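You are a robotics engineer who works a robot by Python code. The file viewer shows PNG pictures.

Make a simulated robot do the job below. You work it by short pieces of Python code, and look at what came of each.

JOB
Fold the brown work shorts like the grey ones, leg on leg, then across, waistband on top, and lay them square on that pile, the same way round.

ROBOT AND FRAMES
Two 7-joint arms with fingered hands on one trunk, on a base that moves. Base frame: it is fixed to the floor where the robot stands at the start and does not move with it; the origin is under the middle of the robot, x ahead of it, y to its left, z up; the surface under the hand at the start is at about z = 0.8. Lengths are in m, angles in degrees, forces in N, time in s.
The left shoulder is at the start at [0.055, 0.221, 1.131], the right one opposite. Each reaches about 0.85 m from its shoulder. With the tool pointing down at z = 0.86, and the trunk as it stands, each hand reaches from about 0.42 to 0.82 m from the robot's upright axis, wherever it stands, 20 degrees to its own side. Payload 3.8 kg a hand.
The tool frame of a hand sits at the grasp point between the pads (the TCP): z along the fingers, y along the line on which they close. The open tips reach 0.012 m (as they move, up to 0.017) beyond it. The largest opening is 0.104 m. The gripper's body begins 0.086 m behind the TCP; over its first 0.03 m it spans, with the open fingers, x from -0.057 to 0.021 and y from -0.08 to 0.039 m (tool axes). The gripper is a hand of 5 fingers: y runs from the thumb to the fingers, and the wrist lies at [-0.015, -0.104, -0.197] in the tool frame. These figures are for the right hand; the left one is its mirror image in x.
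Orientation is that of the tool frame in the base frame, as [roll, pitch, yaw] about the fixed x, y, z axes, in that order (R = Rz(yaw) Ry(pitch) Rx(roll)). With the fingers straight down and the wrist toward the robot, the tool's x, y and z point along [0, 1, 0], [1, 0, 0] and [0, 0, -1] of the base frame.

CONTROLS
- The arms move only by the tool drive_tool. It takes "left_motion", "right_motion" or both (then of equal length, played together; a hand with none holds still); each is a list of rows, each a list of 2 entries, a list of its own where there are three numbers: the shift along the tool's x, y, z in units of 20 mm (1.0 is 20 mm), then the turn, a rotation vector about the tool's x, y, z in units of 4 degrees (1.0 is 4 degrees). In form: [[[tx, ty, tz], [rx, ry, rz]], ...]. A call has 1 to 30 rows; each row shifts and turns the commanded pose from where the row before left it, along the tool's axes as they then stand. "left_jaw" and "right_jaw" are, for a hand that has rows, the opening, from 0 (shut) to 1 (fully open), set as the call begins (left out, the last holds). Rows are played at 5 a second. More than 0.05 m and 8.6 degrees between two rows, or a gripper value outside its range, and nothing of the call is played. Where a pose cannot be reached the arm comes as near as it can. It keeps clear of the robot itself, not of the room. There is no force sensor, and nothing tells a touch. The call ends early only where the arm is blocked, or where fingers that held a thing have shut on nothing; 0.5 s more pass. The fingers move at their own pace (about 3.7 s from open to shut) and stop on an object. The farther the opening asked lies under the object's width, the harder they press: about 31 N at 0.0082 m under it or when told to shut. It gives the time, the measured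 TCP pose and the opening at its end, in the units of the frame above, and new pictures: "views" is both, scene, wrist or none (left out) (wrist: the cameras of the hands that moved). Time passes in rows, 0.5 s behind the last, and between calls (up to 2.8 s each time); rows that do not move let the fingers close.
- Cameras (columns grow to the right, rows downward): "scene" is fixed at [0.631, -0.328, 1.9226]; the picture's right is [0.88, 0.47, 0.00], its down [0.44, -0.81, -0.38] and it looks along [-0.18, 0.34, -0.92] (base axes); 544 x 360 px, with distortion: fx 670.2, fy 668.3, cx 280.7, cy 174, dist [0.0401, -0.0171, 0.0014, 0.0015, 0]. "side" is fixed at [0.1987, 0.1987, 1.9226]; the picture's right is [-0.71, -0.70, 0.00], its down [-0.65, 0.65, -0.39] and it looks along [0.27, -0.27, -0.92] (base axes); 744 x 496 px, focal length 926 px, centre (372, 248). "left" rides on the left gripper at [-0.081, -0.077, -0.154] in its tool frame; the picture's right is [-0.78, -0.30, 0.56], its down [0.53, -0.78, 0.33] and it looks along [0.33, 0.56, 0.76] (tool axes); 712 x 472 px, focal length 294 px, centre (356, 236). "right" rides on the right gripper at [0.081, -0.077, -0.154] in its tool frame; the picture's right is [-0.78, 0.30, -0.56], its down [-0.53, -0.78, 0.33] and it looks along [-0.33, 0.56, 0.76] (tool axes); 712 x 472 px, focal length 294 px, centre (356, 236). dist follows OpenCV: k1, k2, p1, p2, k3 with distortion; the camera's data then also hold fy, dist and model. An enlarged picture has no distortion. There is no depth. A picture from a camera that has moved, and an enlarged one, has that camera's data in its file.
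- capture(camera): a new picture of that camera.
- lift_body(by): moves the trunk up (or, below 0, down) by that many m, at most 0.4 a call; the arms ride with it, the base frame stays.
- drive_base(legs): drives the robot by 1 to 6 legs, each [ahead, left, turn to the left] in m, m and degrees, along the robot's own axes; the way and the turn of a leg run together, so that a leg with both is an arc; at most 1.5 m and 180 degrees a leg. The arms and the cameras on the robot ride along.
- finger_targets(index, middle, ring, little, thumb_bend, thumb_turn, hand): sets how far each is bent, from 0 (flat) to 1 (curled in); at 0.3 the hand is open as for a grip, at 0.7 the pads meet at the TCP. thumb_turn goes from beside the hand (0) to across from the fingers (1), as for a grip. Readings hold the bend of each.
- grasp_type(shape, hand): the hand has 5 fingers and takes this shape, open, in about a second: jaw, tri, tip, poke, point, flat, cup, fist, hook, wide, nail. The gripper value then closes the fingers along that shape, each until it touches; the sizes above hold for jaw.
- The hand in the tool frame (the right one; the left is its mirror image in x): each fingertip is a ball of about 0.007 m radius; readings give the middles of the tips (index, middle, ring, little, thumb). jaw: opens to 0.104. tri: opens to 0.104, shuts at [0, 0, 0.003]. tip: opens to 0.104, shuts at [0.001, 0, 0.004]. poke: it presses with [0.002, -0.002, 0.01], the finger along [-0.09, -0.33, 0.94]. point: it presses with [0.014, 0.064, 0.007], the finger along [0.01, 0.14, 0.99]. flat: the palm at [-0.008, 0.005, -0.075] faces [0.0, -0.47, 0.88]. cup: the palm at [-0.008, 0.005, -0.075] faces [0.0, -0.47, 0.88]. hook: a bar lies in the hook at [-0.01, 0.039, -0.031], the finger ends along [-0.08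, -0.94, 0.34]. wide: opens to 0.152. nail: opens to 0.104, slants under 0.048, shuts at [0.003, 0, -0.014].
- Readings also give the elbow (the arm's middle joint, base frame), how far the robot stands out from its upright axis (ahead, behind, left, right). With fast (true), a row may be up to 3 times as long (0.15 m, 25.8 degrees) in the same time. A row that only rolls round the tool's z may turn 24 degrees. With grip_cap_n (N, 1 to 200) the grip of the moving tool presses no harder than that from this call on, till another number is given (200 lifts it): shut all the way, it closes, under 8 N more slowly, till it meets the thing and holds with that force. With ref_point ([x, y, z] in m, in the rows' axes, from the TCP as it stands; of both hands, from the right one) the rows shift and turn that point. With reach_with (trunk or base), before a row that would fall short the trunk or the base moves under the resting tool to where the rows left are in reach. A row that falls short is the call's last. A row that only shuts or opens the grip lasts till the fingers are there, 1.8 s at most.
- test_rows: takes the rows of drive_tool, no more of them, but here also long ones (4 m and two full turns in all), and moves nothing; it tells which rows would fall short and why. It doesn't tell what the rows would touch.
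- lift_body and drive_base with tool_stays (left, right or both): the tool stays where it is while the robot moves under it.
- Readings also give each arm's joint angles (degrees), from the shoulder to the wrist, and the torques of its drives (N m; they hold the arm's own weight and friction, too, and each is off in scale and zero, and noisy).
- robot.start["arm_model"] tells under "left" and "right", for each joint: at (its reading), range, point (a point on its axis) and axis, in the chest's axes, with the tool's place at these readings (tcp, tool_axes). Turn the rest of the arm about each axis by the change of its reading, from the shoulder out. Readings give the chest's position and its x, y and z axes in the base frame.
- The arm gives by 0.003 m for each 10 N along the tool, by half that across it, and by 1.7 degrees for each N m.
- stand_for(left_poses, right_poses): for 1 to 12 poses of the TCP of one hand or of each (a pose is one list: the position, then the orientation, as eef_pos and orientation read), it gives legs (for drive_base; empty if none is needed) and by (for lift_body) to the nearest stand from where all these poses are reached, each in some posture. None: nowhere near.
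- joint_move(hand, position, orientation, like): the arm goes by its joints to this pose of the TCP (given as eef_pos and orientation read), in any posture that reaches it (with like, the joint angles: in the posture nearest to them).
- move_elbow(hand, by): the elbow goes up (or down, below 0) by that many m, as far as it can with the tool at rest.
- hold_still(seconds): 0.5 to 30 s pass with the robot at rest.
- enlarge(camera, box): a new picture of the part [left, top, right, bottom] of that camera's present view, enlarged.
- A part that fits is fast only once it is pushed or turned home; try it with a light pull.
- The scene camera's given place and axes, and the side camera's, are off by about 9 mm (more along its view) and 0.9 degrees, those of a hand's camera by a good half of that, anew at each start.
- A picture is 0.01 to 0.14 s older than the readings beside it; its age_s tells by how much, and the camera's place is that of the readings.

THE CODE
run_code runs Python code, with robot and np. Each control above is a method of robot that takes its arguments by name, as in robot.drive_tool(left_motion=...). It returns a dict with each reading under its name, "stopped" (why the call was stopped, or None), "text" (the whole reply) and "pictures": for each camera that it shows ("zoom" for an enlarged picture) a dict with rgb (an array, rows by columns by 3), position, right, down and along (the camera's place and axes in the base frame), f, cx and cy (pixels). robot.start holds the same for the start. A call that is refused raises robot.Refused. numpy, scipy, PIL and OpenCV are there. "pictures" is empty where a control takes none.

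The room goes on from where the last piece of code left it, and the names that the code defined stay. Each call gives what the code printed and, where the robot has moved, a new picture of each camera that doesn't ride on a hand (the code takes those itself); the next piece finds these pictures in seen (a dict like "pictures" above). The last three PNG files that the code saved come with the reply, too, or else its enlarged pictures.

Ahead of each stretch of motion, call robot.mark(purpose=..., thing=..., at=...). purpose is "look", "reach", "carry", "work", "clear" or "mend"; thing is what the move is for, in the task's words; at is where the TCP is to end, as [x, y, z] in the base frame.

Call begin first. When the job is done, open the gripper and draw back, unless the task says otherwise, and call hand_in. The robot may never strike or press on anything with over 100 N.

Request:
begin()

```text
The code runs in /workdir/runs/start0.
t: 0.0
left_eef_pos: [0.4466, 0.1658, 1.0382]
left_orientation: [-179.8, -0.2, 90.5]
left_grip_width: 0.1037
left_shape: jaw
left_bend: [0.3, 0.3, 0.3, 0.3, 0.3, 0.97]
left_fingertips: [[-0.0056, 0.0581, 0.0029], [0.0113, 0.0587, 0.0041], [0.028, 0.0602, 0.0001], [0.0438, 0.0567, -0.0185], [-0.0007, -0.0594, 0.0019]]
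left_joint angles: [85.3, 58.9, -54.6, 131.9, 65.3, -98.4, 63.6]
left_joint torques: [10.72, 0.56, 5.2, -2.57, -0.74, 0.36, -0.14]
left_elbow: [0.2259, 0.4589, 1.1071]
right_eef_pos: [0.4177, -0.1802, 1.1028]
right_orientation: [179.6, 0.0, 90.4]
right_grip_width: 0.1037
right_shape: jaw
right_bend: [0.3, 0.3, 0.3, 0.3, 0.3, 0.97]
right_fingertips: [[0.0062, 0.0584, 0.0032], [-0.0107, 0.0581, 0.0032], [-0.0281, 0.0588, 0.0003], [-0.0425, 0.0571, -0.0198], [-0.0002, -0.0592, 0.0021]]
right_joint angles: [106.4, 64.9, -62.7, 132.1, -99.4, 97.7, -116.7]
right_joint torques: [9.87, -0.92, 6.27, -2.44, -0.74, -0.29, 0.05]
right_elbow: [0.2, -0.4741, 1.164]
trunk travel left (down, up): [-0.211, 0.246]
robot x, y, heading: [-0.0004, 0.0018, 0.1]
stands out: [0.52, 0.32, 0.53, 0.54]
chest position: [0.016, 0.0001, 1.1374]
chest axes: [[0.9874, 0.0, -0.1583], [0.0, 1.0, 0.0], [0.1583, 0.0, 0.9874]]
at 0 s; pictures: scene, side
```

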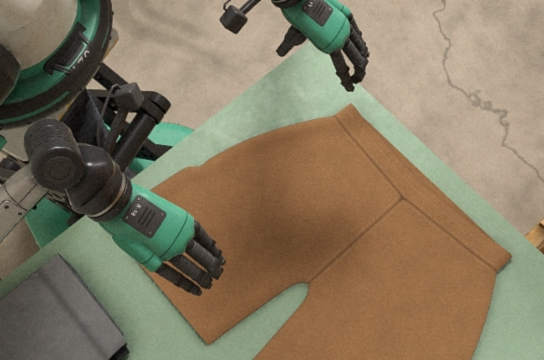

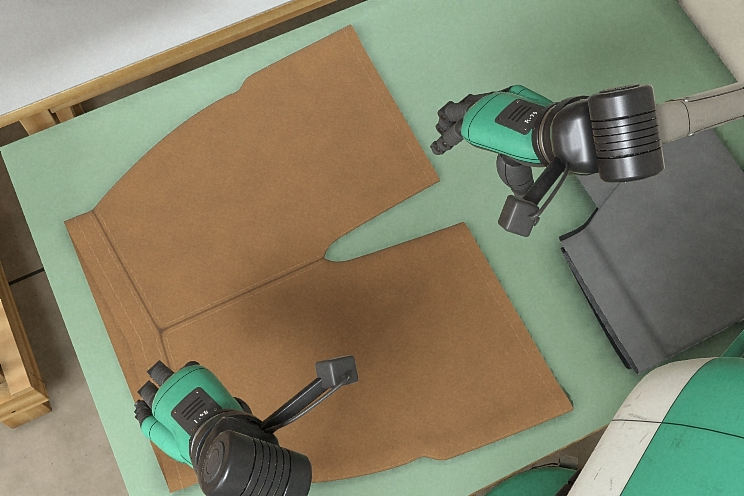

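```python
import numpy as np, cv2
from PIL import Image
print(robot.start.keys())
for k,v in robot.start['pictures'].items():
    print(k,{a:(b if a!='rgb' else b.shape) for a,b in v.items()})
print(robot.start['arm_model'])
print(robot.start['text'])
```

```text
dict_keys(['stopped', 'text', 't', 'left_eef_pos', 'left_orientation', 'left_grip_width', 'left_shape', 'left_bend', 'left_fingertips', 'left_joint angles', 'left_joint torques', 'left_elbow', 'right_eef_pos', 'right_orientation', 'right_grip_width', 'right_shape', 'right_bend', 'right_fingertips', 'right_joint angles', 'right_joint torques', 'right_elbow', 'trunk travel left (down, up)', 'robot x, y, heading', 'stands out', 'chest position', 'chest axes', 'pictures', 'arm_model'])
scene {'position': array([ 0.631 , -0.328 ,  1.9226]), 'right': array([0.8809, 0.4734, 0.    ]), 'down': array([ 0.4375, -0.8141, -0.3817]), 'along': array([-0.1807,  0.3363, -0.9243]), 'f': 670.2, 'cx': 280.7, 'cy': 174.0, 'fy': 668.3, 'dist': array([ 0.0401, -0.0171,  0.0014,  0.0015,  0.    ]), 'model': 'radial', 'age_s': 0.084, 'rgb': (360, 544, 3)}
right {'position': array([ 0.3391, -0.0987,  1.2565]), 'right': array([ 0.2964, -0.7747,  0.5587]), 'down': array([-0.7709, -0.5394, -0.3388]), 'along': array([ 0.5638, -0.3302, -0.757 ]), 'f': 294.0, 'cx': 356.0, 'cy': 236.0, 'age_s': 0.043, 'rgb': (472, 712, 3)}
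left {'position': array([0.3706, 0.0835, 1.1922]), 'right': array([-0.291 , -0.7766, -0.5587]), 'down': array([-0.7825,  0.5292, -0.3281]), 'along': array([ 0.5505,  0.3418, -0.7617]), 'f': 294.0, 'cx': 356.0, 'cy': 236.0, 'age_s': 0.044, 'rgb': (472, 712, 3)}
side {'position': array([0.1987, 0.1987, 1.9226]), 'right': array([-0.7097, -0.7045,  0.    ]), 'down': array([-0.6497,  0.6545, -0.3866]), 'along': array([ 0.2724, -0.2744, -0.9222]), 'f': 925.5, 'cx': 372.0, 'cy': 248.0, 'age_s': 0.068, 'rgb': (496, 744, 3)}
{'left': {'at': [85.28, 58.93, -54.55, 131.86, 65.27, -98.41, 63.56], 'range': [[-66.0, 170.0], [-23.0, 147.0], [-147.0, 147.0], [2.0, 144.0], [-164.0, 164.0], [-115.0, 115.0], [-172.0, 172.0]], 'point': [[0.0397, 0.1521, 0.0002], [0.0397, 0.2211, 0.0002], [0.0848, 0.2961, -0.0035], [0.2119, 0.4588, 0.0033], [0.2599, 0.3765, 0.0563], [0.3068, 0.1792, 0.1491], [0.3463, 0.1796, 0.1108]], 'axis': [[0.0, -1.0, 0.0], [0.0821, 0.0, 0.9966], [-0.5144, -0.8565, 0.0424], [0.4282, -0.2993, -0.8527], [-0.2101, 0.8847, -0.4161], [-0.6192, -0.4498, -0.6436], [-0.7177, -0.0083, 0.6963]], 'slides': [False, False, False, False, False, False, False], 'tcp': [0.4406, 0.1658, -0.0297], 'tool_axes': [[-0.0095, 1.0, 0.0021], [0.988, 0.0091, 0.1542], [0.1542, 0.0035, -0.988]]}, 'right': {'at': [106.36, 64.89, -62.71, 132.08, -99.37, 97.67, -116.72], 'range': [[-66.0, 170.0], [-23.0, 147.0], [-147.0, 147.0], [2.0, 144.0], [-164.0, 164.0], [-115.0, 115.0], [-172.0, 172.0]], 'point': [[0.0397, -0.1521, 0.0002], [0.0397, -0.2211, 0.0002], [0.0754, -0.3004, 0.0107], [0.1776, -0.4744, 0.0549], [0.2207, -0.3937, 0.1142], [0.2663, -0.196, 0.2067], [0.3062, -0.1957, 0.1689]], 'axis': [[0.0, -1.0, 0.0], [0.2818, 0.0, -0.9595], [0.4071, -0.9055, 0.1196], [-0.6488, -0.1945, 0.7357], [0.2044,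 0.8867, 0.4147], [-0.6176, 0.4455, -0.6482], [0.7254, 0.0042, -0.6883]], 'slides': [False, False, False, False, False, False, False], 'tcp': [0.4018, -0.1802, 0.0294], 'tool_axes': [[-0.0062, 1.0, -0.0005], [0.9862, 0.0062, 0.1651], [0.1651, 0.0005, -0.9863]]}}
t: 0.0
left_eef_pos: [0.4466, 0.1658, 1.0382]
left_orientation: [-179.8, -0.2, 90.5]
left_grip_width: 0.1037
left_shape: jaw
left_bend: [0.3, 0.3, 0.3, 0.3, 0.3, 0.97]
left_fingertips: [[-0.0056, 0.0581, 0.0029], [0.0113, 0.0587, 0.0041], [0.028, 0.0602, 0.0001], [0.0438, 0.0567, -0.0185], [-0.0007, -0.0594, 0.0019]]
left_joint angles: [85.3, 58.9, -54.6, 131.9, 65.3, -98.4, 63.6]
left_joint torques: [10.72, 0.56, 5.2, -2.57, -0.74, 0.36, -0.14]
left_elbow: [0.2259, 0.4589, 1.1071]
right_eef_pos: [0.4177, -0.1802, 1.1028]
right_orientation: [179.6, 0.0, 90.4]
right_grip_width: 0.1037
right_shape: jaw
right_bend: [0.3, 0.3, 0.3, 0.3, 0.3, 0.97]
right_fingertips: [[0.0062, 0.0584, 0.0032], [-0.0107, 0.0581, 0.0032], [-0.0281, 0.0588, 0.0003], [-0.0425, 0.0571, -0.0198], [-0.0002, -0.0592, 0.0021]]
right_joint angles: [106.4, 64.9, -62.7, 132.1, -99.4, 97.7, -116.7]
right_joint torques: [9.87, -0.92, 6.27, -2.44, -0.74, -0.29, 0.05]
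right_elbow: [0.2, -0.4741, 1.164]
trunk travel left (down, up): [-0.211, 0.246]
robot x, y, heading: [-0.0004, 0.0018, 0.1]
stands out: [0.52, 0.32, 0.53, 0.54]
chest position: [0.016, 0.0001, 1.1374]
chest axes: [[0.9874, 0.0, -0.1583], [0.0, 1.0, 0.0], [0.1583, 0.0, 0.9874]]
at 0 s; pictures: none, as the robot has not moved
```

```python
from scipy.spatial.transform import Rotation as Rot
def proj(c,P):
    P=np.asarray(P,float); d=P-c['position']
    x=d@c['right']; y=d@c['down']; z=d@c['along']
    x=x/z; y=y/z
    if 'dist' in c and c['dist'] is not None:
        k1,k2,p1,p2,k3=c['dist']; r2=x*x+y*y
        s=1+k1*r2+k2*r2**2+k3*r2**3
        x,y=x*s+2*p1*x*y+p2*(r2+2*x*x), y*s+p1*(r2+2*y*y)+2*p2*x*y
    return np.stack([c['cx']+c['f']*x, c['cy']+c.get('fy',c['f'])*y],-1), z
def ray(c,u,v):
    x=(u-c['cx'])/c['f']; y=(v-c['cy'])/c.get('fy',c['f'])
    if 'dist' in c and c['dist'] is not None:
        K=np.eye(3); p=cv2.undistortPoints(np.array([[[x,y]]],float),K,np.array(c['dist'],float))[0,0]; x,y=p
    d=c['along']+x*c['right']+y*c['down']; return d/np.linalg.norm(d)
def hit(c,u,v,z=0.8):
    d=ray(c,u,v); t=(z-c['position'][2])/d[2]; return c['position']+t*d
def tri(obs):
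    A=np.zeros((3,3)); b=np.zeros(3)
    for c,u,v in obs:
        d=ray(c,u,v); M=np.eye(3)-np.outer(d,d); A+=M; b+=M@c['position']
    P=np.linalg.solve(A,b)
    return P,[round(float(np.linalg.norm(np.cross(P-c['position'],ray(c,u,v)))),4) for c,u,v in obs]
def ortho(c,z=0.8,xr=(0.1,1.15),yr=(-0.8,0.5),s=800,grid=True):
    # up = +x, right = -y
    xs=xr[1]-np.arange(int((xr[1]-xr[0])*s))/s; ys=yr[1]-np.arange(int((yr[1]-yr[0])*s))/s
    X,Y=np.meshgrid(xs,ys,indexing='ij')
    uv,dz=proj(c,np.stack([X,Y,np.full_like(X,z)],-1))
    uv[dz<0.02]=-10
    im=cv2.remap(np.ascontiguousarray(c['rgb']),uv[...,0].astype('f4'),uv[...,1].astype('f4'),cv2.INTER_CUBIC)
    if grid:
        ov=im.copy()
        for x in np.arange(np.ceil(xr[0]*10)/10,xr[1],0.1):
            r=int(round((xr[1]-x)*s)); cv2.line(ov,(0,r),(im.shape[1],r),(255,255,255),1); cv2.putText(im,'%.1f'%x,(2,r-2),0,0.45,(255,255,0),1); cv2.putText(ov,'%.1f'%x,(2,r-2),0,0.45,(255,255,0),1)
        for y in np.arange(np.ceil(yr[0]*10)/10,yr[1],0.1):
            q=int(round((yr[1]-y)*s)); cv2.line(ov,(q,0),(q,im.shape[0]),(255,255,255),1); cv2.putText(im,'%.1f'%y,(q+2,12),0,0.45,(255,255,0),1); cv2.putText(ov,'%.1f'%y,(q+2,12),0,0.45,(255,255,0),1)
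        im=cv2.addWeighted(im,0.7,ov,0.3,0)
    return im
def save(im,n): Image.fromarray(im).save(n)
P0=robot.start['pictures']
save(ortho(P0['side']),'a.png'); save(ortho(P0['scene']),'b.png')
save(np.vstack([P0['left']['rgb'],P0['right']['rgb']]),'c.png')
```

```text
at 0 s; pictures: a.png, b.png, c.png
```

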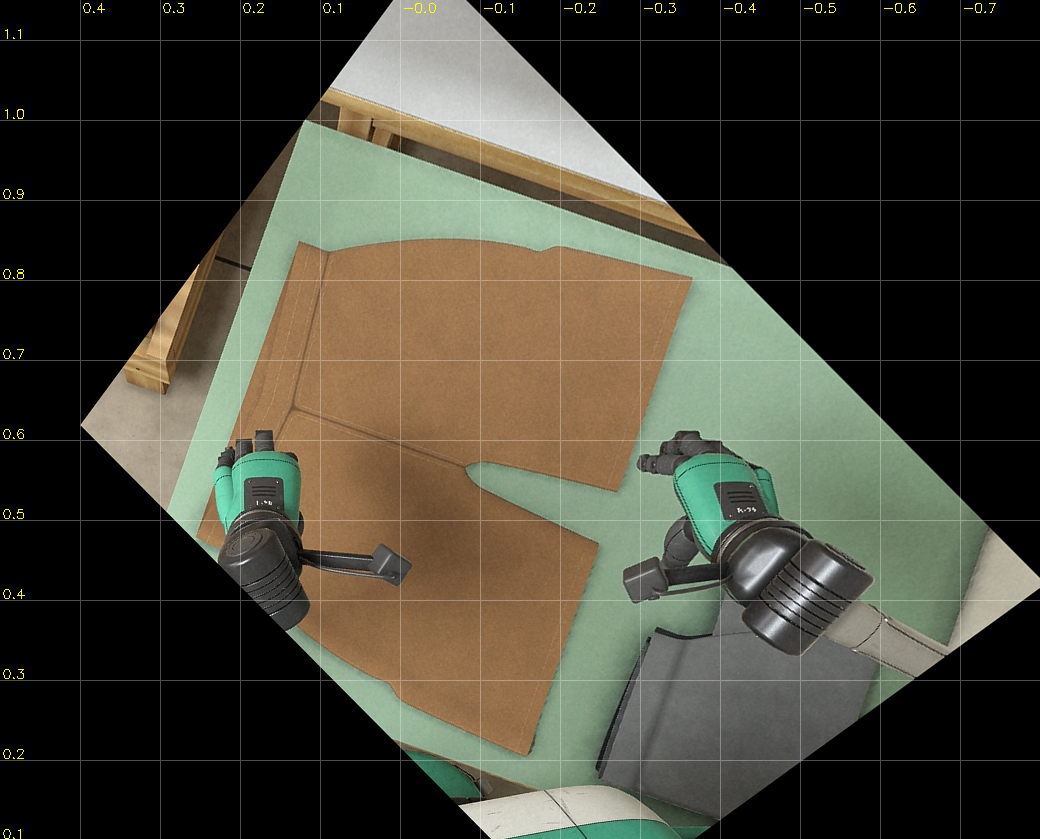

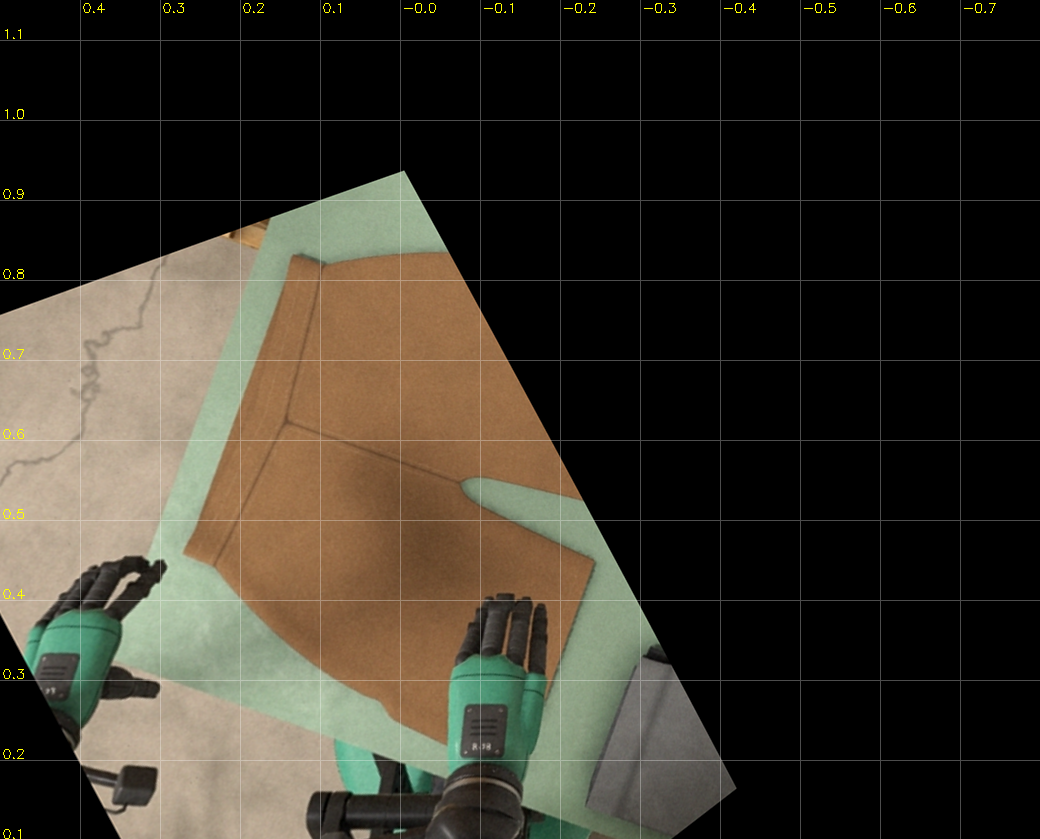

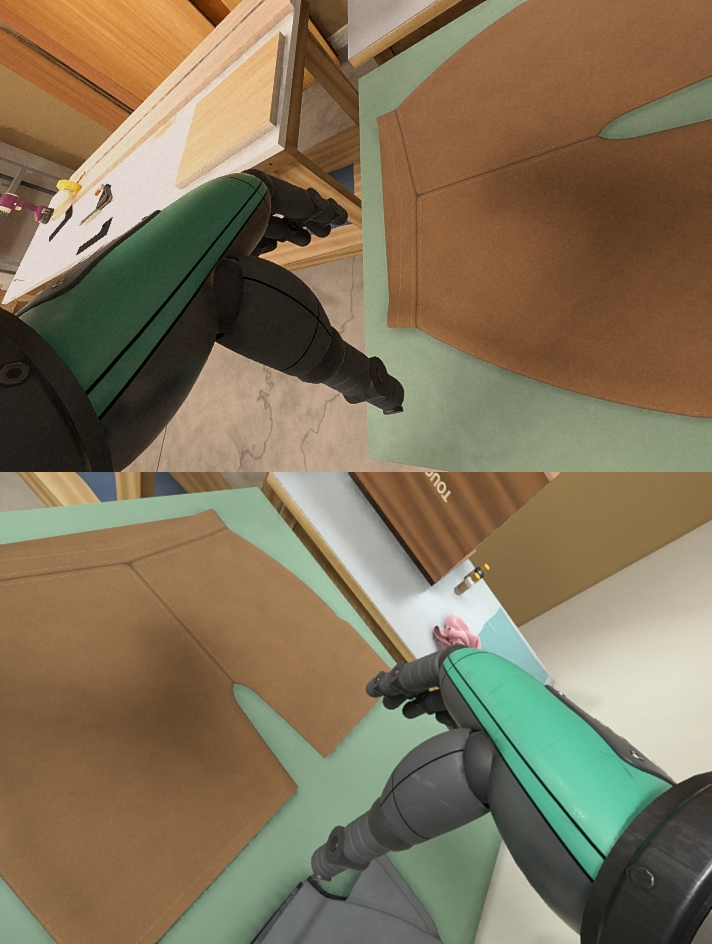

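```python
r=robot.enlarge(camera='side',box=[520,110,744,390]); zs=r['pictures']['zoom']; save(zs['rgb'],'a.png')
r=robot.enlarge(camera='scene',box=[0,230,160,360]); zc=r['pictures']['zoom']; save(zc['rgb'],'b.png')
r=robot.enlarge(camera='right',box=[220,330,500,472]); zr=r['pictures']['zoom']; save(zr['rgb'],'c.png')
print(r['text']); print({a:(b if a!='rgb' else b.shape) for a,b in zs.items()})
```

```text
2.54 times; it has an f, cx and cy of its own
{'position': array([0.1987, 0.1987, 1.9226]), 'right': array([-0.7097, -0.7045,  0.    ]), 'down': array([-0.6497,  0.6545, -0.3866]), 'along': array([ 0.2724, -0.2744, -0.9222]), 'f': 1639.5, 'cx': 85.0, 'cy': 244.5, 'age_s': 0.068, 'rgb': (496, 744, 3)}
at 0 s; pictures: a.png, b.png, c.png
```

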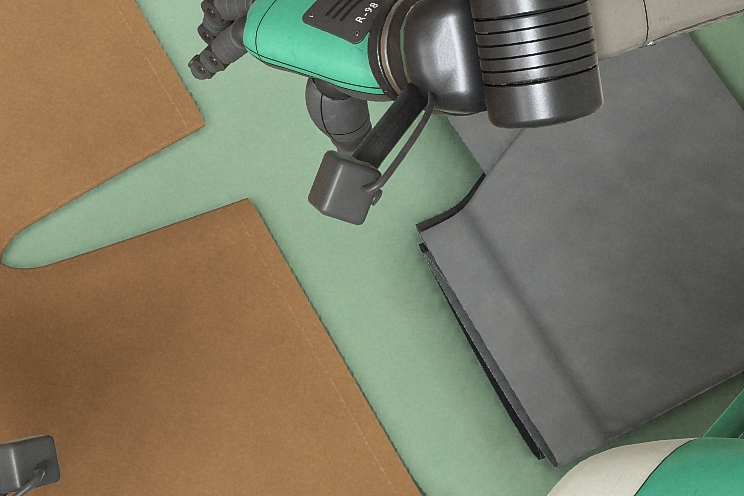

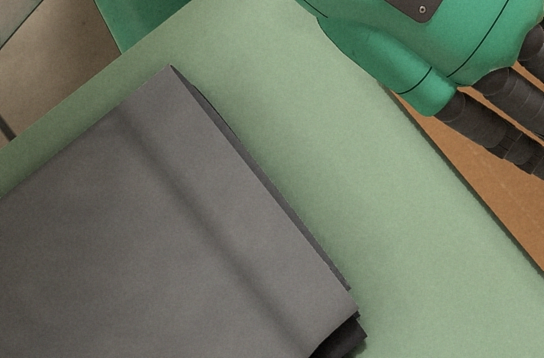

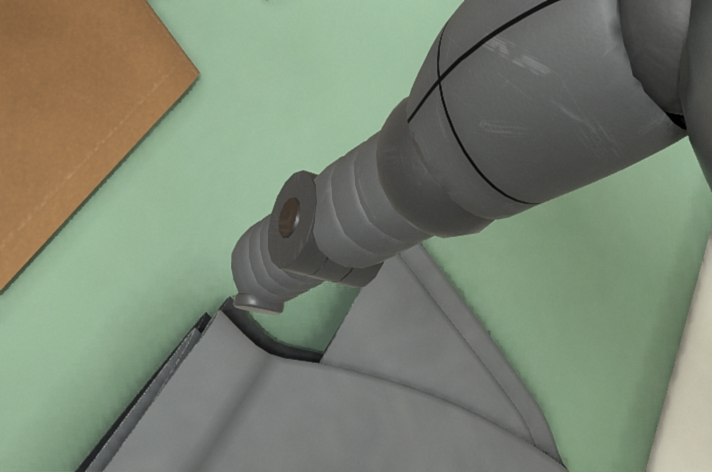

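```python
kw=dict(xr=(0.0,0.6),yr=(-0.75,-0.15),s=1200)
save(ortho(P0['right'],z=0.82,**kw),'a.png')
save(ortho(zs,z=0.82,**kw),'b.png')
# triangulate some points
pts={'crotch':[('side',324,258),('scene',308,283),('left',600,135),('right',233,683-472)],
'yoke':[('side',162,332),('scene',403,198),('left',418,194),('right',131,565-472)],
'farwaist':[('side',65,222),('scene',511,258),('left',378,117),('right',213,511-472)],
'nearhemin':[('side',464,222),('scene',208,345),('right',298,790-472)]}
for k,o in pts.items():
    print(k,tri([(P0[c],u,v) for c,u,v in o]))
    for c,u,v in o: print('   ',c,hit(P0[c],u,v,0.8).round(3))
```

```text
crotch (array([ 0.55563103, -0.07733262,  0.83251235]), [0.0044, 0.0074, 0.0045, 0.0068])
    side [ 0.565 -0.081  0.8  ]
    scene [ 0.547 -0.074  0.8  ]
    left [ 0.574 -0.087  0.8  ]
    right [ 0.579 -0.08   0.8  ]
yoke (array([0.62986621, 0.128449  , 0.83050029]), [0.0081, 0.0045, 0.0015, 0.0102])
    side [0.638 0.134 0.8  ]
    scene [0.625 0.143 0.8  ]
    left [0.654 0.132 0.8  ]
    right [0.658 0.136 0.8  ]
farwaist (array([0.83098678, 0.12135029, 0.82843795]), [0.0064, 0.0044, 0.0012, 0.0065])
    side [0.847 0.126 0.8  ]
    scene [0.833 0.13  0.8  ]
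    left [0.865 0.124 0.8  ]
    right [0.872 0.134 0.8  ]
nearhemin (array([ 0.4611519 , -0.24069357,  0.8355176 ]), [0.0062, 0.0071, 0.0049])
    side [ 0.47  -0.248  0.8  ]
    scene [ 0.45  -0.243  0.8  ]
    right [ 0.477 -0.254  0.8  ]
at 0 s; pictures: a.png, b.png
```

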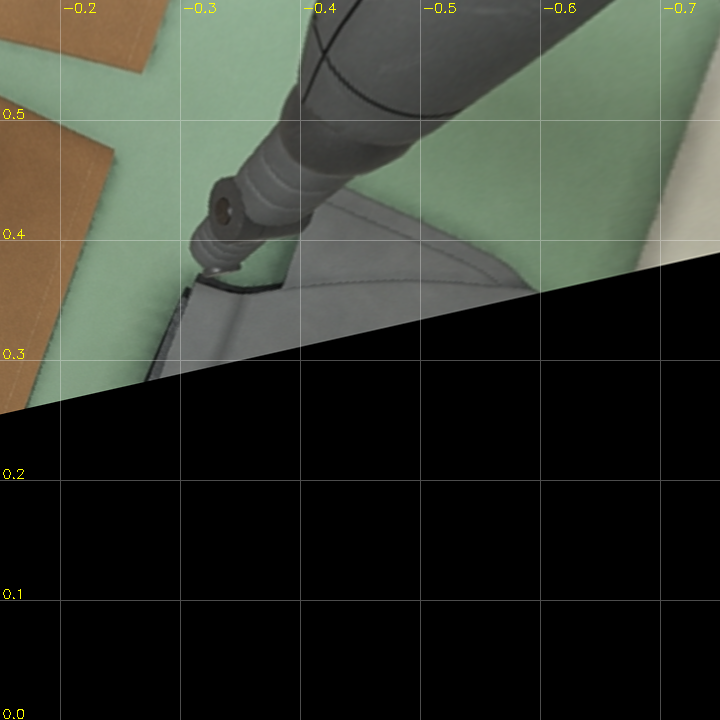

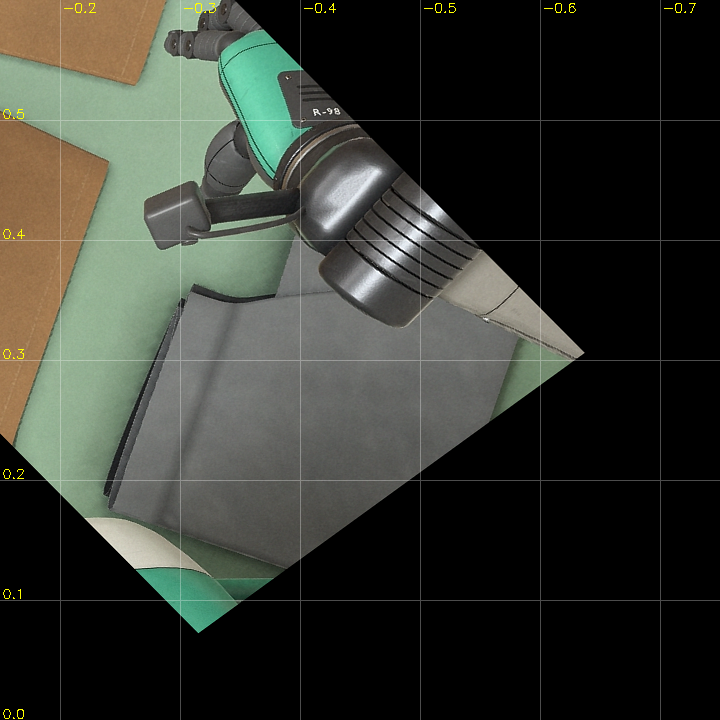

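```python
def Z(cam,box):
    return robot.enlarge(camera=cam,box=box)['pictures']['zoom']
a=Z('scene',[450,215,544,295]); b=Z('scene',[160,270,320,360]); c=Z('scene',[310,85,400,145]); d=Z('scene',[70,290,160,360])
save(np.vstack([np.hstack([a['rgb'],b['rgb']]),np.hstack([c['rgb'],d['rgb']])]),'a.png')
a=Z('side',[480,330,650,440]); b=Z('side',[530,190,650,290]); 
save(np.vstack([a['rgb'],b['rgb']]),'b.png')
a=Z('left',[350,260,470,350]); b=Z('right',[200,240,360,380]); 
save(np.vstack([a['rgb'],b['rgb']]),'c.png')
```

```text
at 0 s; pictures: a.png, b.png, c.png
```

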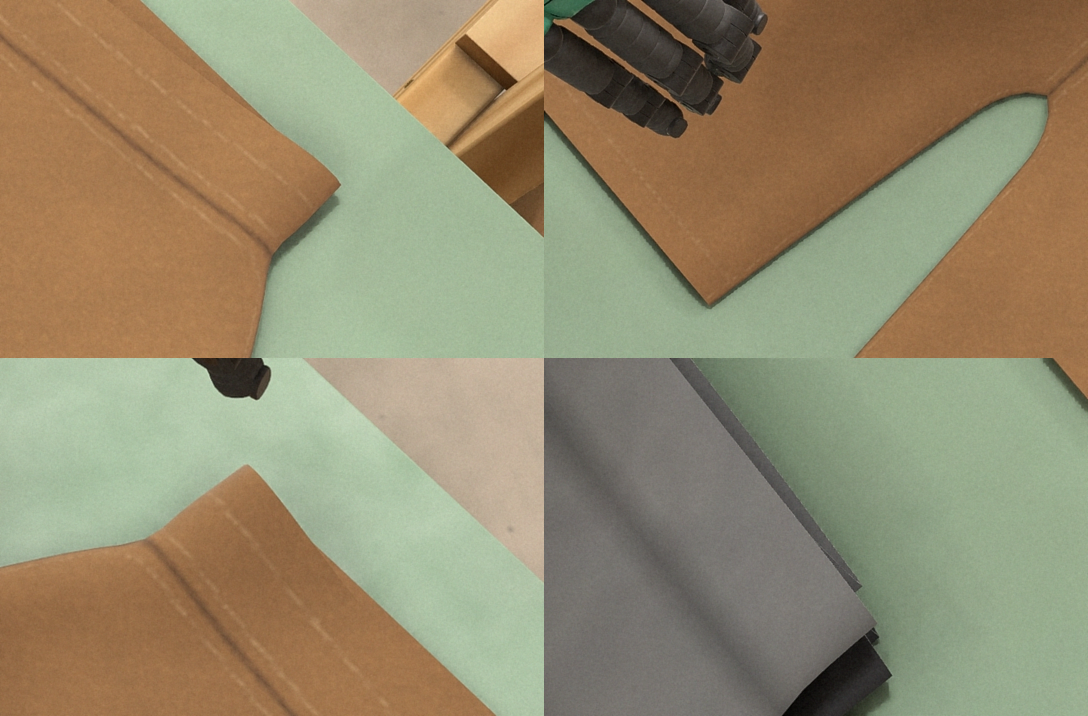

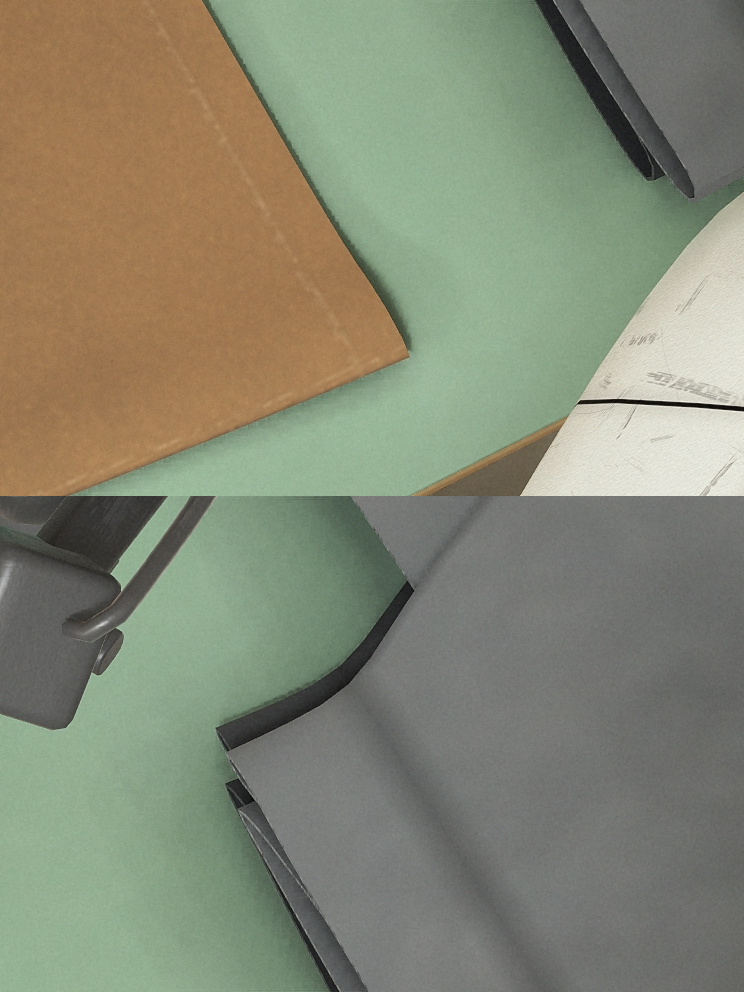

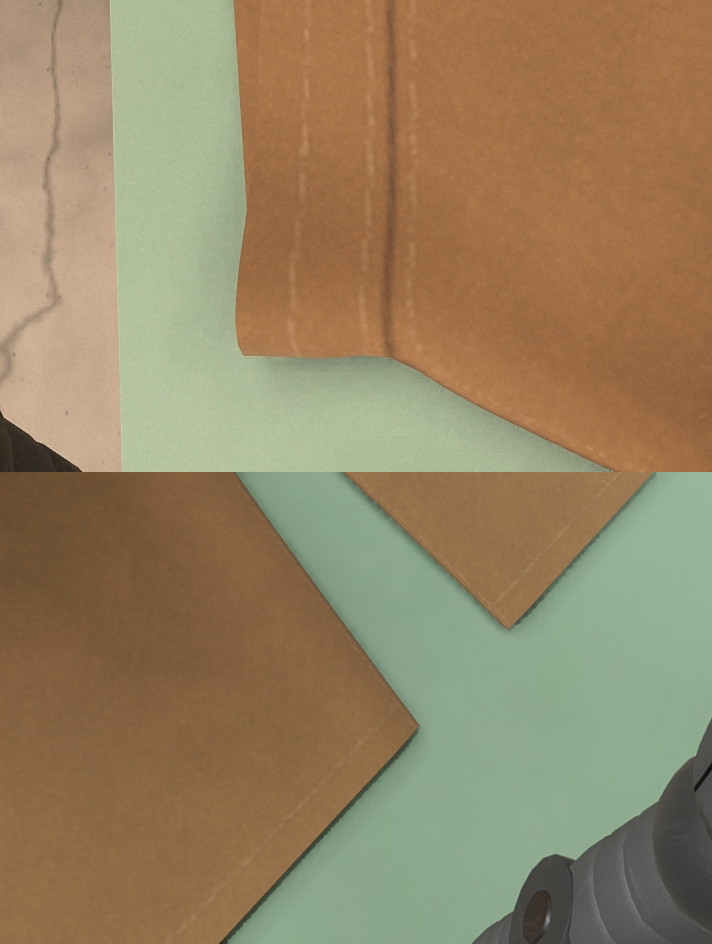

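```python
guess={'crotch':[.556,-.077,.83],'yoke':[.630,.128,.83],'fwl':[.82,.088,.83],'nwl':[.452,.222,.83],'nhi':[.461,-.241,.83],'nho':[.205,-.155,.83],'fhi':[.525,-.262,.83],'fho':[.785,-.35,.83],'tfl':[.98,.12,.826]}
tiles={}
rows=[]
for cn in ['side','scene','left','right']:
    row=[]
    for k,g in guess.items():
        c=P0[cn]; uv,_=proj(c,g); H,W=c['rgb'].shape[:2]
        t=np.zeros((200,200,3),'u1')
        if 0<uv[0]<W and 0<uv[1]<H:
            hw=45
            hh=hw*H/W
            x0=int(np.clip(uv[0]-hw,0,W-2*hw-1)); y0=int(np.clip(uv[1]-hh,0,H-2*hh-1))
            z=Z(cn,[x0,y0,x0+2*hw,int(y0+2*hh)])
            q,_=proj(z,g); ox=int(np.clip(q[0]-150,0,W-300)); oy=int(np.clip(q[1]-150,0,H-300))
            t=cv2.resize(z['rgb'][oy:oy+300,ox:ox+300],(200,200),interpolation=cv2.INTER_AREA)
            tiles[(cn,k)]=(z,ox,oy)
        t=t.copy(); cv2.putText(t,cn+' '+k,(2,12),0,0.45,(255,255,0),1); row.append(t)
    rows.append(row)
save(np.vstack([np.hstack(r[:5]) for r in rows]),'a.png'); save(np.vstack([np.hstack(r[5:]) for r in rows]),'b.png')
```

```text
at 0 s; pictures: a.png, b.png
```

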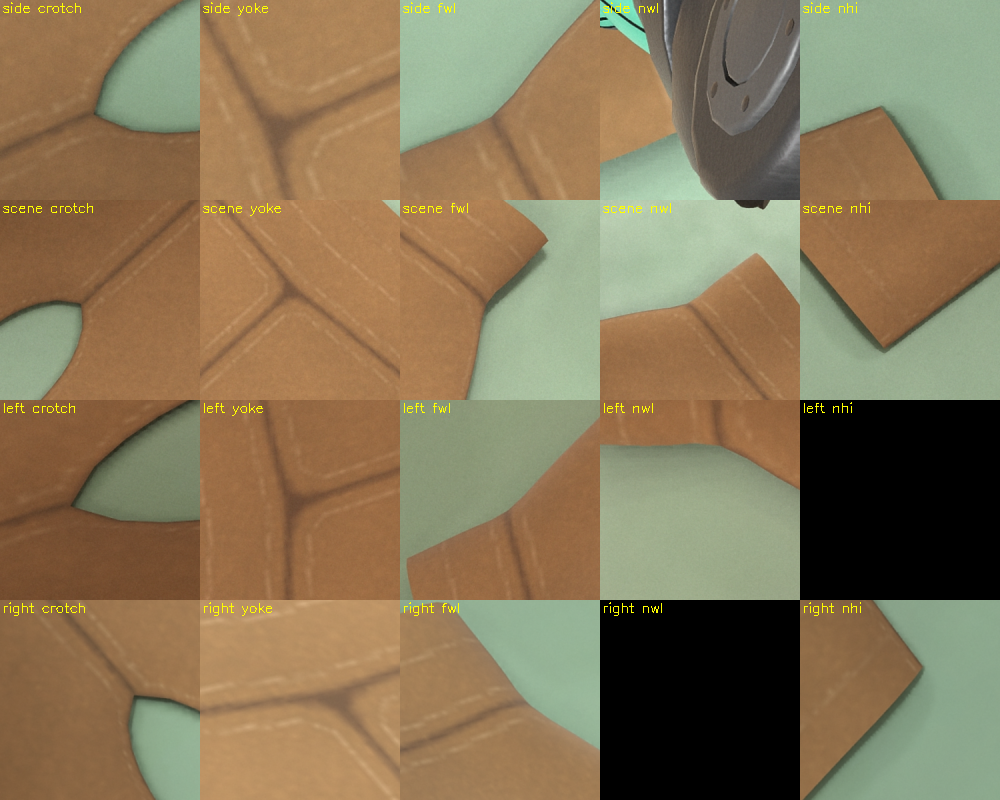

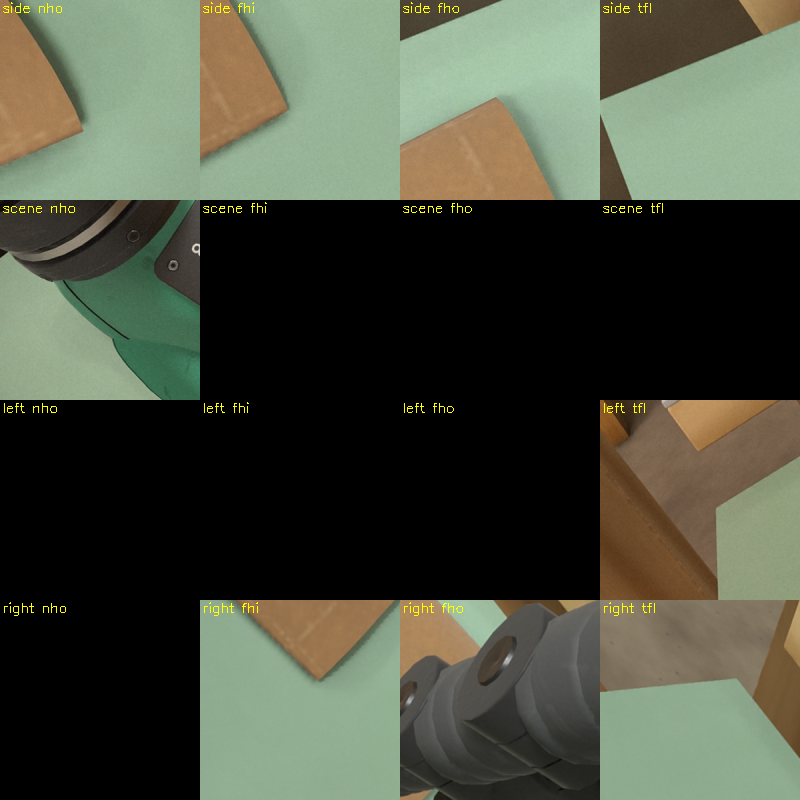

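```python
from scipy.optimize import least_squares
pk={('side','crotch'):(95,114),('side','yoke'):(83,131),('side','fwl'):(92,117),('side','nhi'):(83,106),
('scene','crotch'):(81,104),('scene','yoke'):(89,93),('scene','fwl'):(87,101),('scene','nwl'):(90,102),('scene','nhi'):(84,147),
('left','crotch'):(72,106),('left','yoke'):(93,103),('left','fwl'):(108,111),('left','nwl'):(122,45),
('right','crotch'):(134,95),('right','yoke'):(140,102),('right','fwl'):(126,101),('right','nhi'):(123,68),
('side','nho'):(83,131),('side','fhi'):(88,109),('side','fho'):(98,98),('side','tfl'):(0,101),
('left','tfl'):(116,108),('right','fhi'):(119,80),('right','tfl'):(137,78)}
obs=[]
for (cn,k),(a,b) in pk.items():
    z,ox,oy=tiles[(cn,k)]; d=ray(z,ox+a*1.5,oy+b*1.5); obs.append((cn,k,d))
cams=['side','scene','left','right']; names=list(guess)
def adj(c,p):
    R=Rot.from_rotvec(p[3:]).as_matrix(); c=dict(c)
    c['position']=c['position']+p[:3]
    for k in('right','down','along'): c[k]=R@c[k]
    return c
def res(x):
    cp={c:x[6*i:6*i+6] for i,c in enumerate(cams)}; pt={k:x[24+3*i:27+3*i] for i,k in enumerate(names)}; zt=x[-1]
    r=[]
    for cn,k,d in obs:
        p=cp[cn]; dd=Rot.from_rotvec(p[3:]).apply(d); v=pt[k]-P0[cn]['position']-p[:3]; v/=np.linalg.norm(v)
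        r+=list(np.cross(dd,v)/(0.0007 if cn in('side','scene') else 0.0015))
    for c in cams:
        s=(0.006,np.radians(0.55)) if c in('side','scene') else (0.004,np.radians(0.4))
        r+=list(cp[c][:3]/s[0])+list(cp[c][3:]/s[1])
    for k in names:
        r.append((pt[k][2]-zt-(0 if k=='tfl' else 0.005))/(0.0005 if k=='tfl' else 0.002))
    return np.array(r)
x0=np.r_[np.zeros(24),np.array([guess[k] for k in names]).ravel(),0.825]
s=least_squares(res,x0); x=s.x
cov=np.linalg.inv(s.jac.T@s.jac)
print('cost',s.cost,'zt',x[-1],np.sqrt(cov[-1,-1]))
CP={c:x[6*i:6*i+6] for i,c in enumerate(cams)}
for c in cams: print(c,CP[c][:3].round(4),np.degrees(CP[c][3:]).round(2))
PT={k:x[24+3*i:27+3*i] for i,k in enumerate(names)}
for k in names: print(k,PT[k].round(4))
```

```text
cost 8.391043935924953 zt 0.8068583125003935 0.0053061584449573575
side [ 0.0016 -0.0012  0.0032] [-0.07 -0.24 -0.09]
scene [ 0.0032  0.0012 -0.0028] [-0.3  -0.87  0.15]
left [-0.0027 -0.0002  0.0013] [-0.05 -0.22 -0.18]
right [ 0.0005  0.0002 -0.0014] [-0.07  0.5   0.01]
crotch [ 0.5679 -0.0832  0.8109]
yoke [0.6434 0.1305 0.8116]
fwl [0.8367 0.0866 0.8131]
nwl [0.4652 0.218  0.8123]
nhi [ 0.4738 -0.2491  0.8119]
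nho [ 0.2091 -0.1566  0.8119]
fhi [ 0.5379 -0.2713  0.8118]
fho [ 0.8045 -0.3661  0.8119]
tfl [1.0055 0.1157 0.8068]
at 0 s; pictures: none, as the robot has not moved
```

```python
TH=np.radians(-19.4); U=np.array([np.cos(TH),np.sin(TH),0]); V=np.array([-np.sin(TH),np.cos(TH),0]); ZZ=np.array([0,0,1.])
def W(u,v,z): return u*U+v*V+z*ZZ
def T(p): p=np.asarray(p); return np.array([p@U,p@V,p[2]])
def fix(c,name): return adj(c,CP[name]) if name in('side','scene') else c
def orthoT(c,z=0.81,ur=(0.1,1.0),vr=(-0.6,0.5),s=900,grid=0.05):
    us=ur[1]-np.arange(int((ur[1]-ur[0])*s))/s; vs=vr[1]-np.arange(int((vr[1]-vr[0])*s))/s
    A,B=np.meshgrid(us,vs,indexing='ij')
    uv,dz=proj(c,A[...,None]*U+B[...,None]*V+z*ZZ); uv[dz<0.02]=-10
    im=cv2.remap(np.ascontiguousarray(c['rgb']),uv[...,0].astype('f4'),uv[...,1].astype('f4'),cv2.INTER_CUBIC)
    if grid:
        ov=im.copy()
        for x in np.arange(np.ceil(ur[0]/grid-1e-6)*grid,ur[1],grid):
            r=int(round((ur[1]-x)*s)); cv2.line(ov,(0,r),(im.shape[1],r),(255,255,255),1)
            for q in(im,ov): cv2.putText(q,'%.2f'%x,(2,r-2),0,0.38,(255,255,0),1)
        for y in np.arange(np.ceil(vr[0]/grid-1e-6)*grid,vr[1],grid):
            r=int(round((vr[1]-y)*s)); cv2.line(ov,(r,0),(r,im.shape[0]),(255,255,255),1)
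            for q in(im,ov): cv2.putText(q,'%.2f'%y,(r+2,12),0,0.35,(255,255,0),1)
        im=cv2.addWeighted(im,0.8,ov,0.2,0)
    return im
for k in names: print(k,T(PT[k]).round(4))
save(orthoT(fix(P0['side'],'side')),'a.png'); save(orthoT(fix(P0['scene'],'scene')),'b.png'); save(orthoT(adj(P0['right'],CP['right']),z=0.83),'c.png')
```

```text
crotch [0.5633 0.1101 0.8109]
yoke [0.5635 0.3368 0.8116]
fwl [0.7605 0.3596 0.8131]
nwl [0.3664 0.3601 0.8123]
nhi [ 0.5296 -0.0776  0.8119]
nho [ 0.2493 -0.0783  0.8119]
fhi [ 0.5975 -0.0773  0.8118]
fho [ 0.8804 -0.0781  0.8119]
tfl [0.91   0.4432 0.8068]
at 0 s; pictures: a.png, b.png, c.png
```

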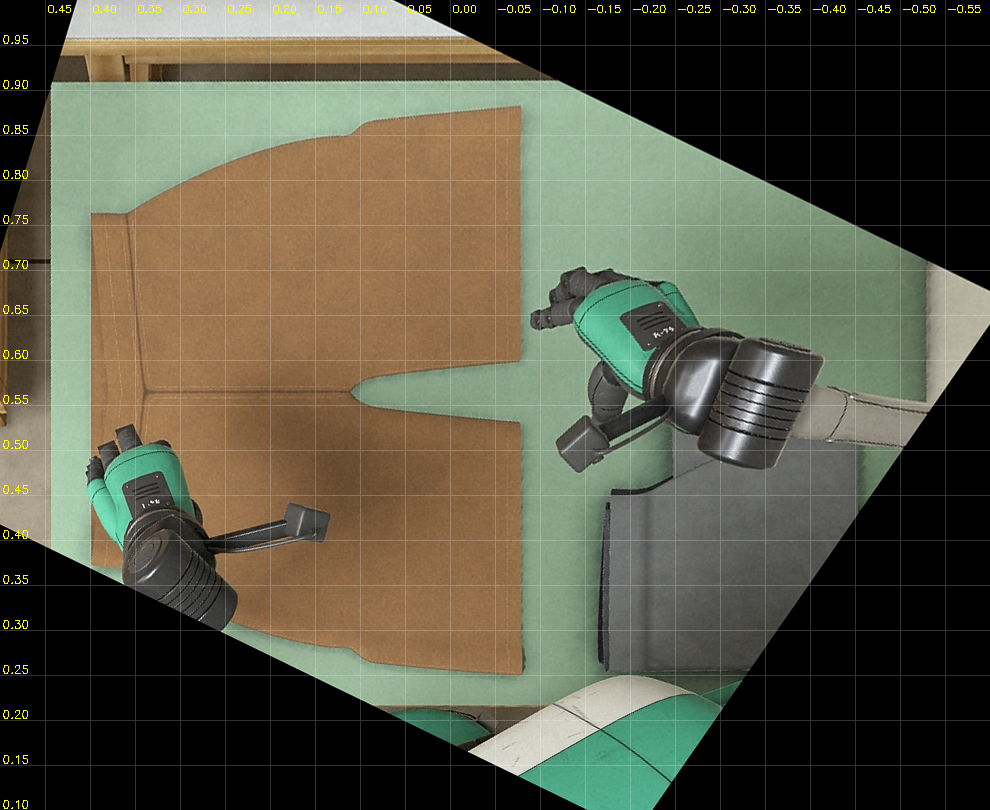

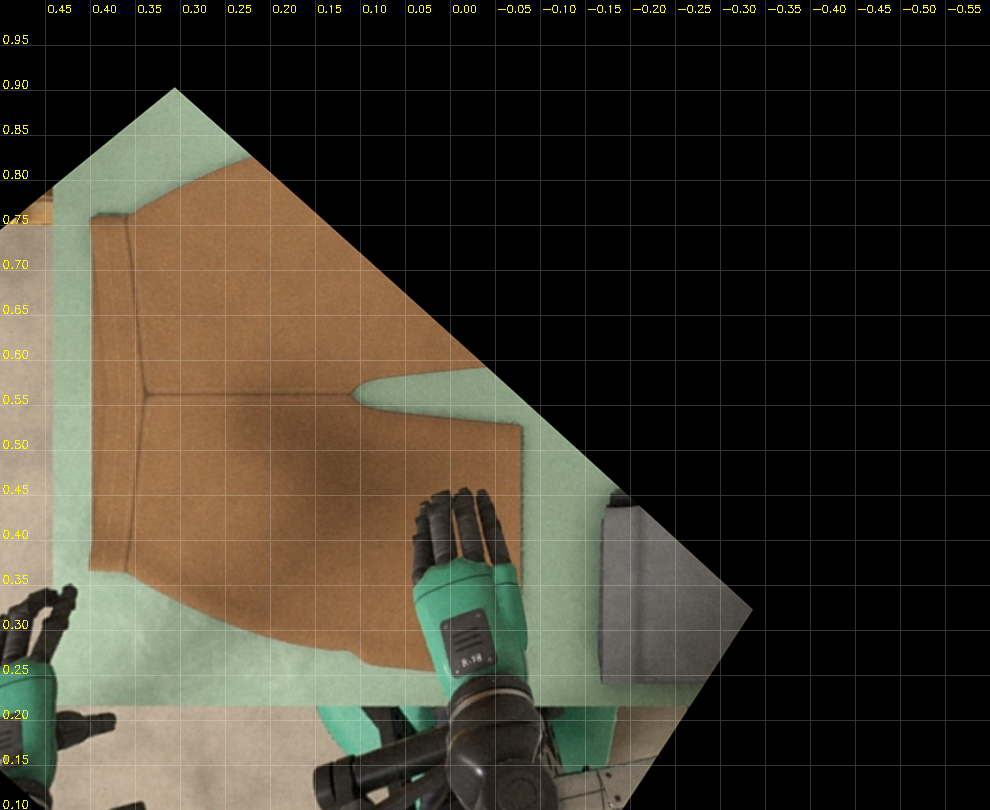

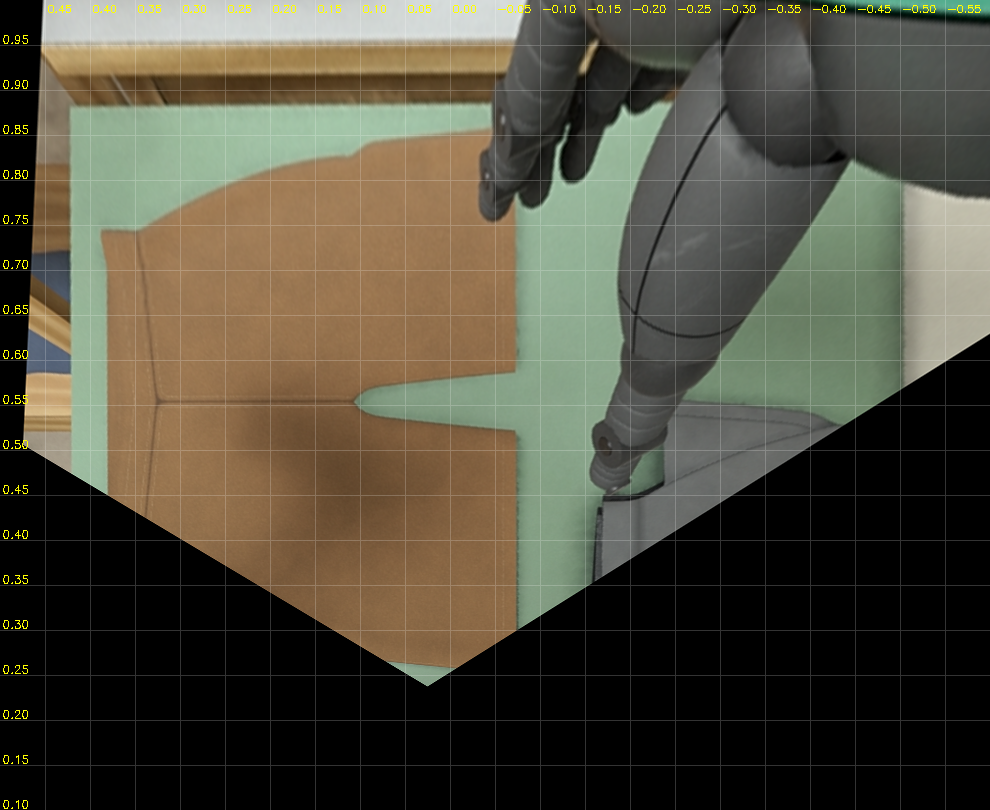

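```python
a=Z('right',[356,0,712,236]); b=Z('right',[356,236,712,472])
save(np.vstack([a['rgb'],b['rgb']]),'a.png')
a=Z('side',[560,0,744,150]); b=Z('side',[0,240,200,496])
save(np.vstack([a['rgb'],b['rgb']]),'b.png')
a=Z('scene',[0,0,300,230]);
save(a['rgb'],'c.png')
```

```text
at 0 s; pictures: a.png, b.png, c.png
```

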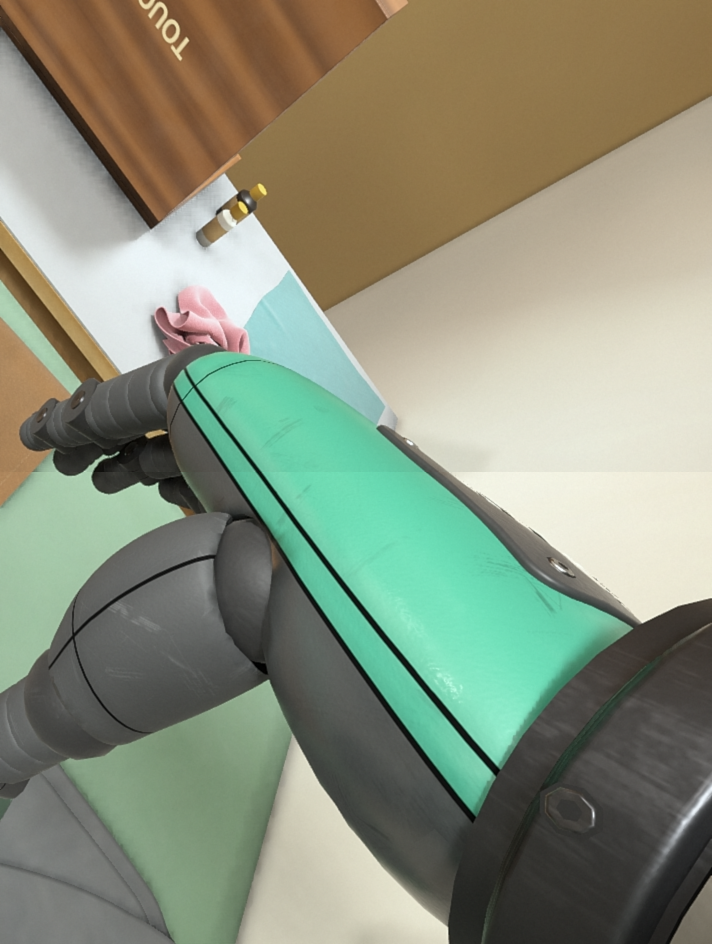

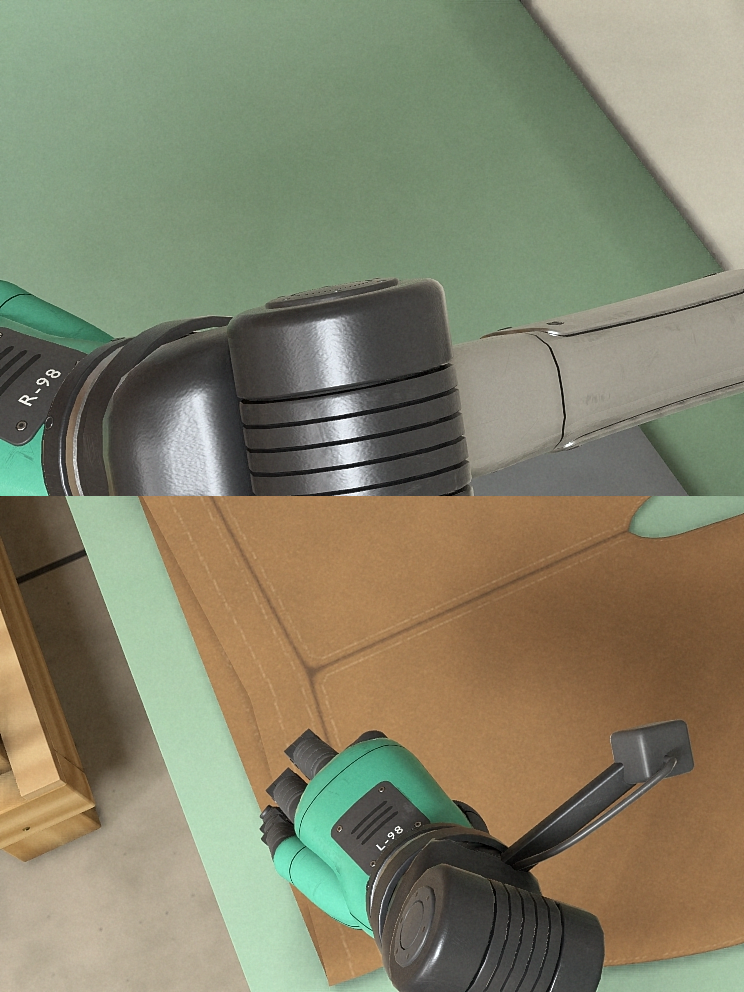

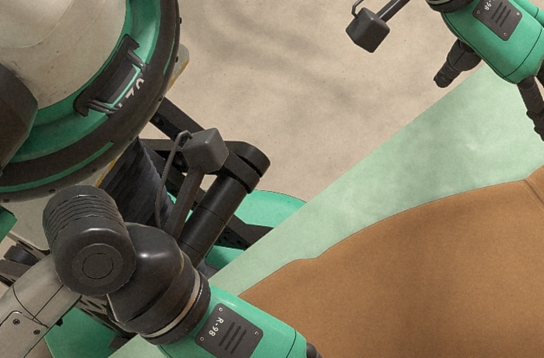

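```python
def Rt(yaw=0,tilt=0,side=0):
    # yaw: tool y relative to U (deg, + left); tilt: + = fingers point along tool +y (forward); side: about tool y
    R0=np.stack([V,U,-ZZ],1)
    return Rot.from_euler('z',yaw,degrees=True).as_matrix()@R0@Rot.from_euler('x',-tilt,degrees=True).as_matrix()@Rot.from_euler('y',side,degrees=True).as_matrix()
def eul(R): return [float(a) for a in Rot.from_matrix(R).as_euler('xyz',degrees=True)]
def pose(u,v,z,R): return [float(a) for a in W(u,v,z)]+eul(R)
print(Rt(0,20).round(2))
def sf(L,R):
    r=robot.stand_for(left_poses=L,right_poses=R); return {k:v for k,v in r.items() if k in('text','legs','by')}
print('pick',sf([pose(.39,.375,.82,Rt())],[pose(.275,-.05,.82,Rt())]))
print('place',sf([pose(.74,.375,.83,Rt())],[pose(.86,-.05,.83,Rt())]))
print('both',sf([pose(.39,.375,.82,Rt()),pose(.74,.375,.83,Rt())],[pose(.275,-.05,.82,Rt()),pose(.86,-.05,.83,Rt())]))
print('pick2',sf([pose(.82,.12,.82,Rt(-90))],[pose(.59,.12,.82,Rt(-90))]))
print('place2',sf([pose(.51,-.43,.86,Rt(-90))],[pose(.28,-.43,.86,Rt(-90))]))
```

```text
[[ 0.33  0.89  0.32]
 [ 0.94 -0.31 -0.11]
 [ 0.    0.34 -0.94]]
pick {'text': 'legs: []\nby: 0.1', 'legs': [], 'by': 0.1}
place {'text': 'legs: [[0.15, 0.0, 0.0], [0.0, 0.0, -15.0]]\nby: -0.1', 'legs': [[0.15, 0.0, 0.0], [0.0, 0.0, -15.0]], 'by': -0.1}
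both {'text': 'legs: None\nby: None', 'legs': None, 'by': None}
pick2 {'text': 'legs: [[0.675, 0.6, 0.0], [0.0, 0.0, -90.0]]\nby: -0.2', 'legs': [[0.675, 0.6, 0.0], [0.0, 0.0, -90.0]], 'by': -0.2}
place2 {'text': 'legs: [[0.0, -0.075, 0.0], [0.0, 0.0, -60.0]]\nby: -0.1', 'legs': [[0.0, -0.075, 0.0], [0.0, 0.0, -60.0]], 'by': -0.1}
at 0 s; pictures: scene, side
```

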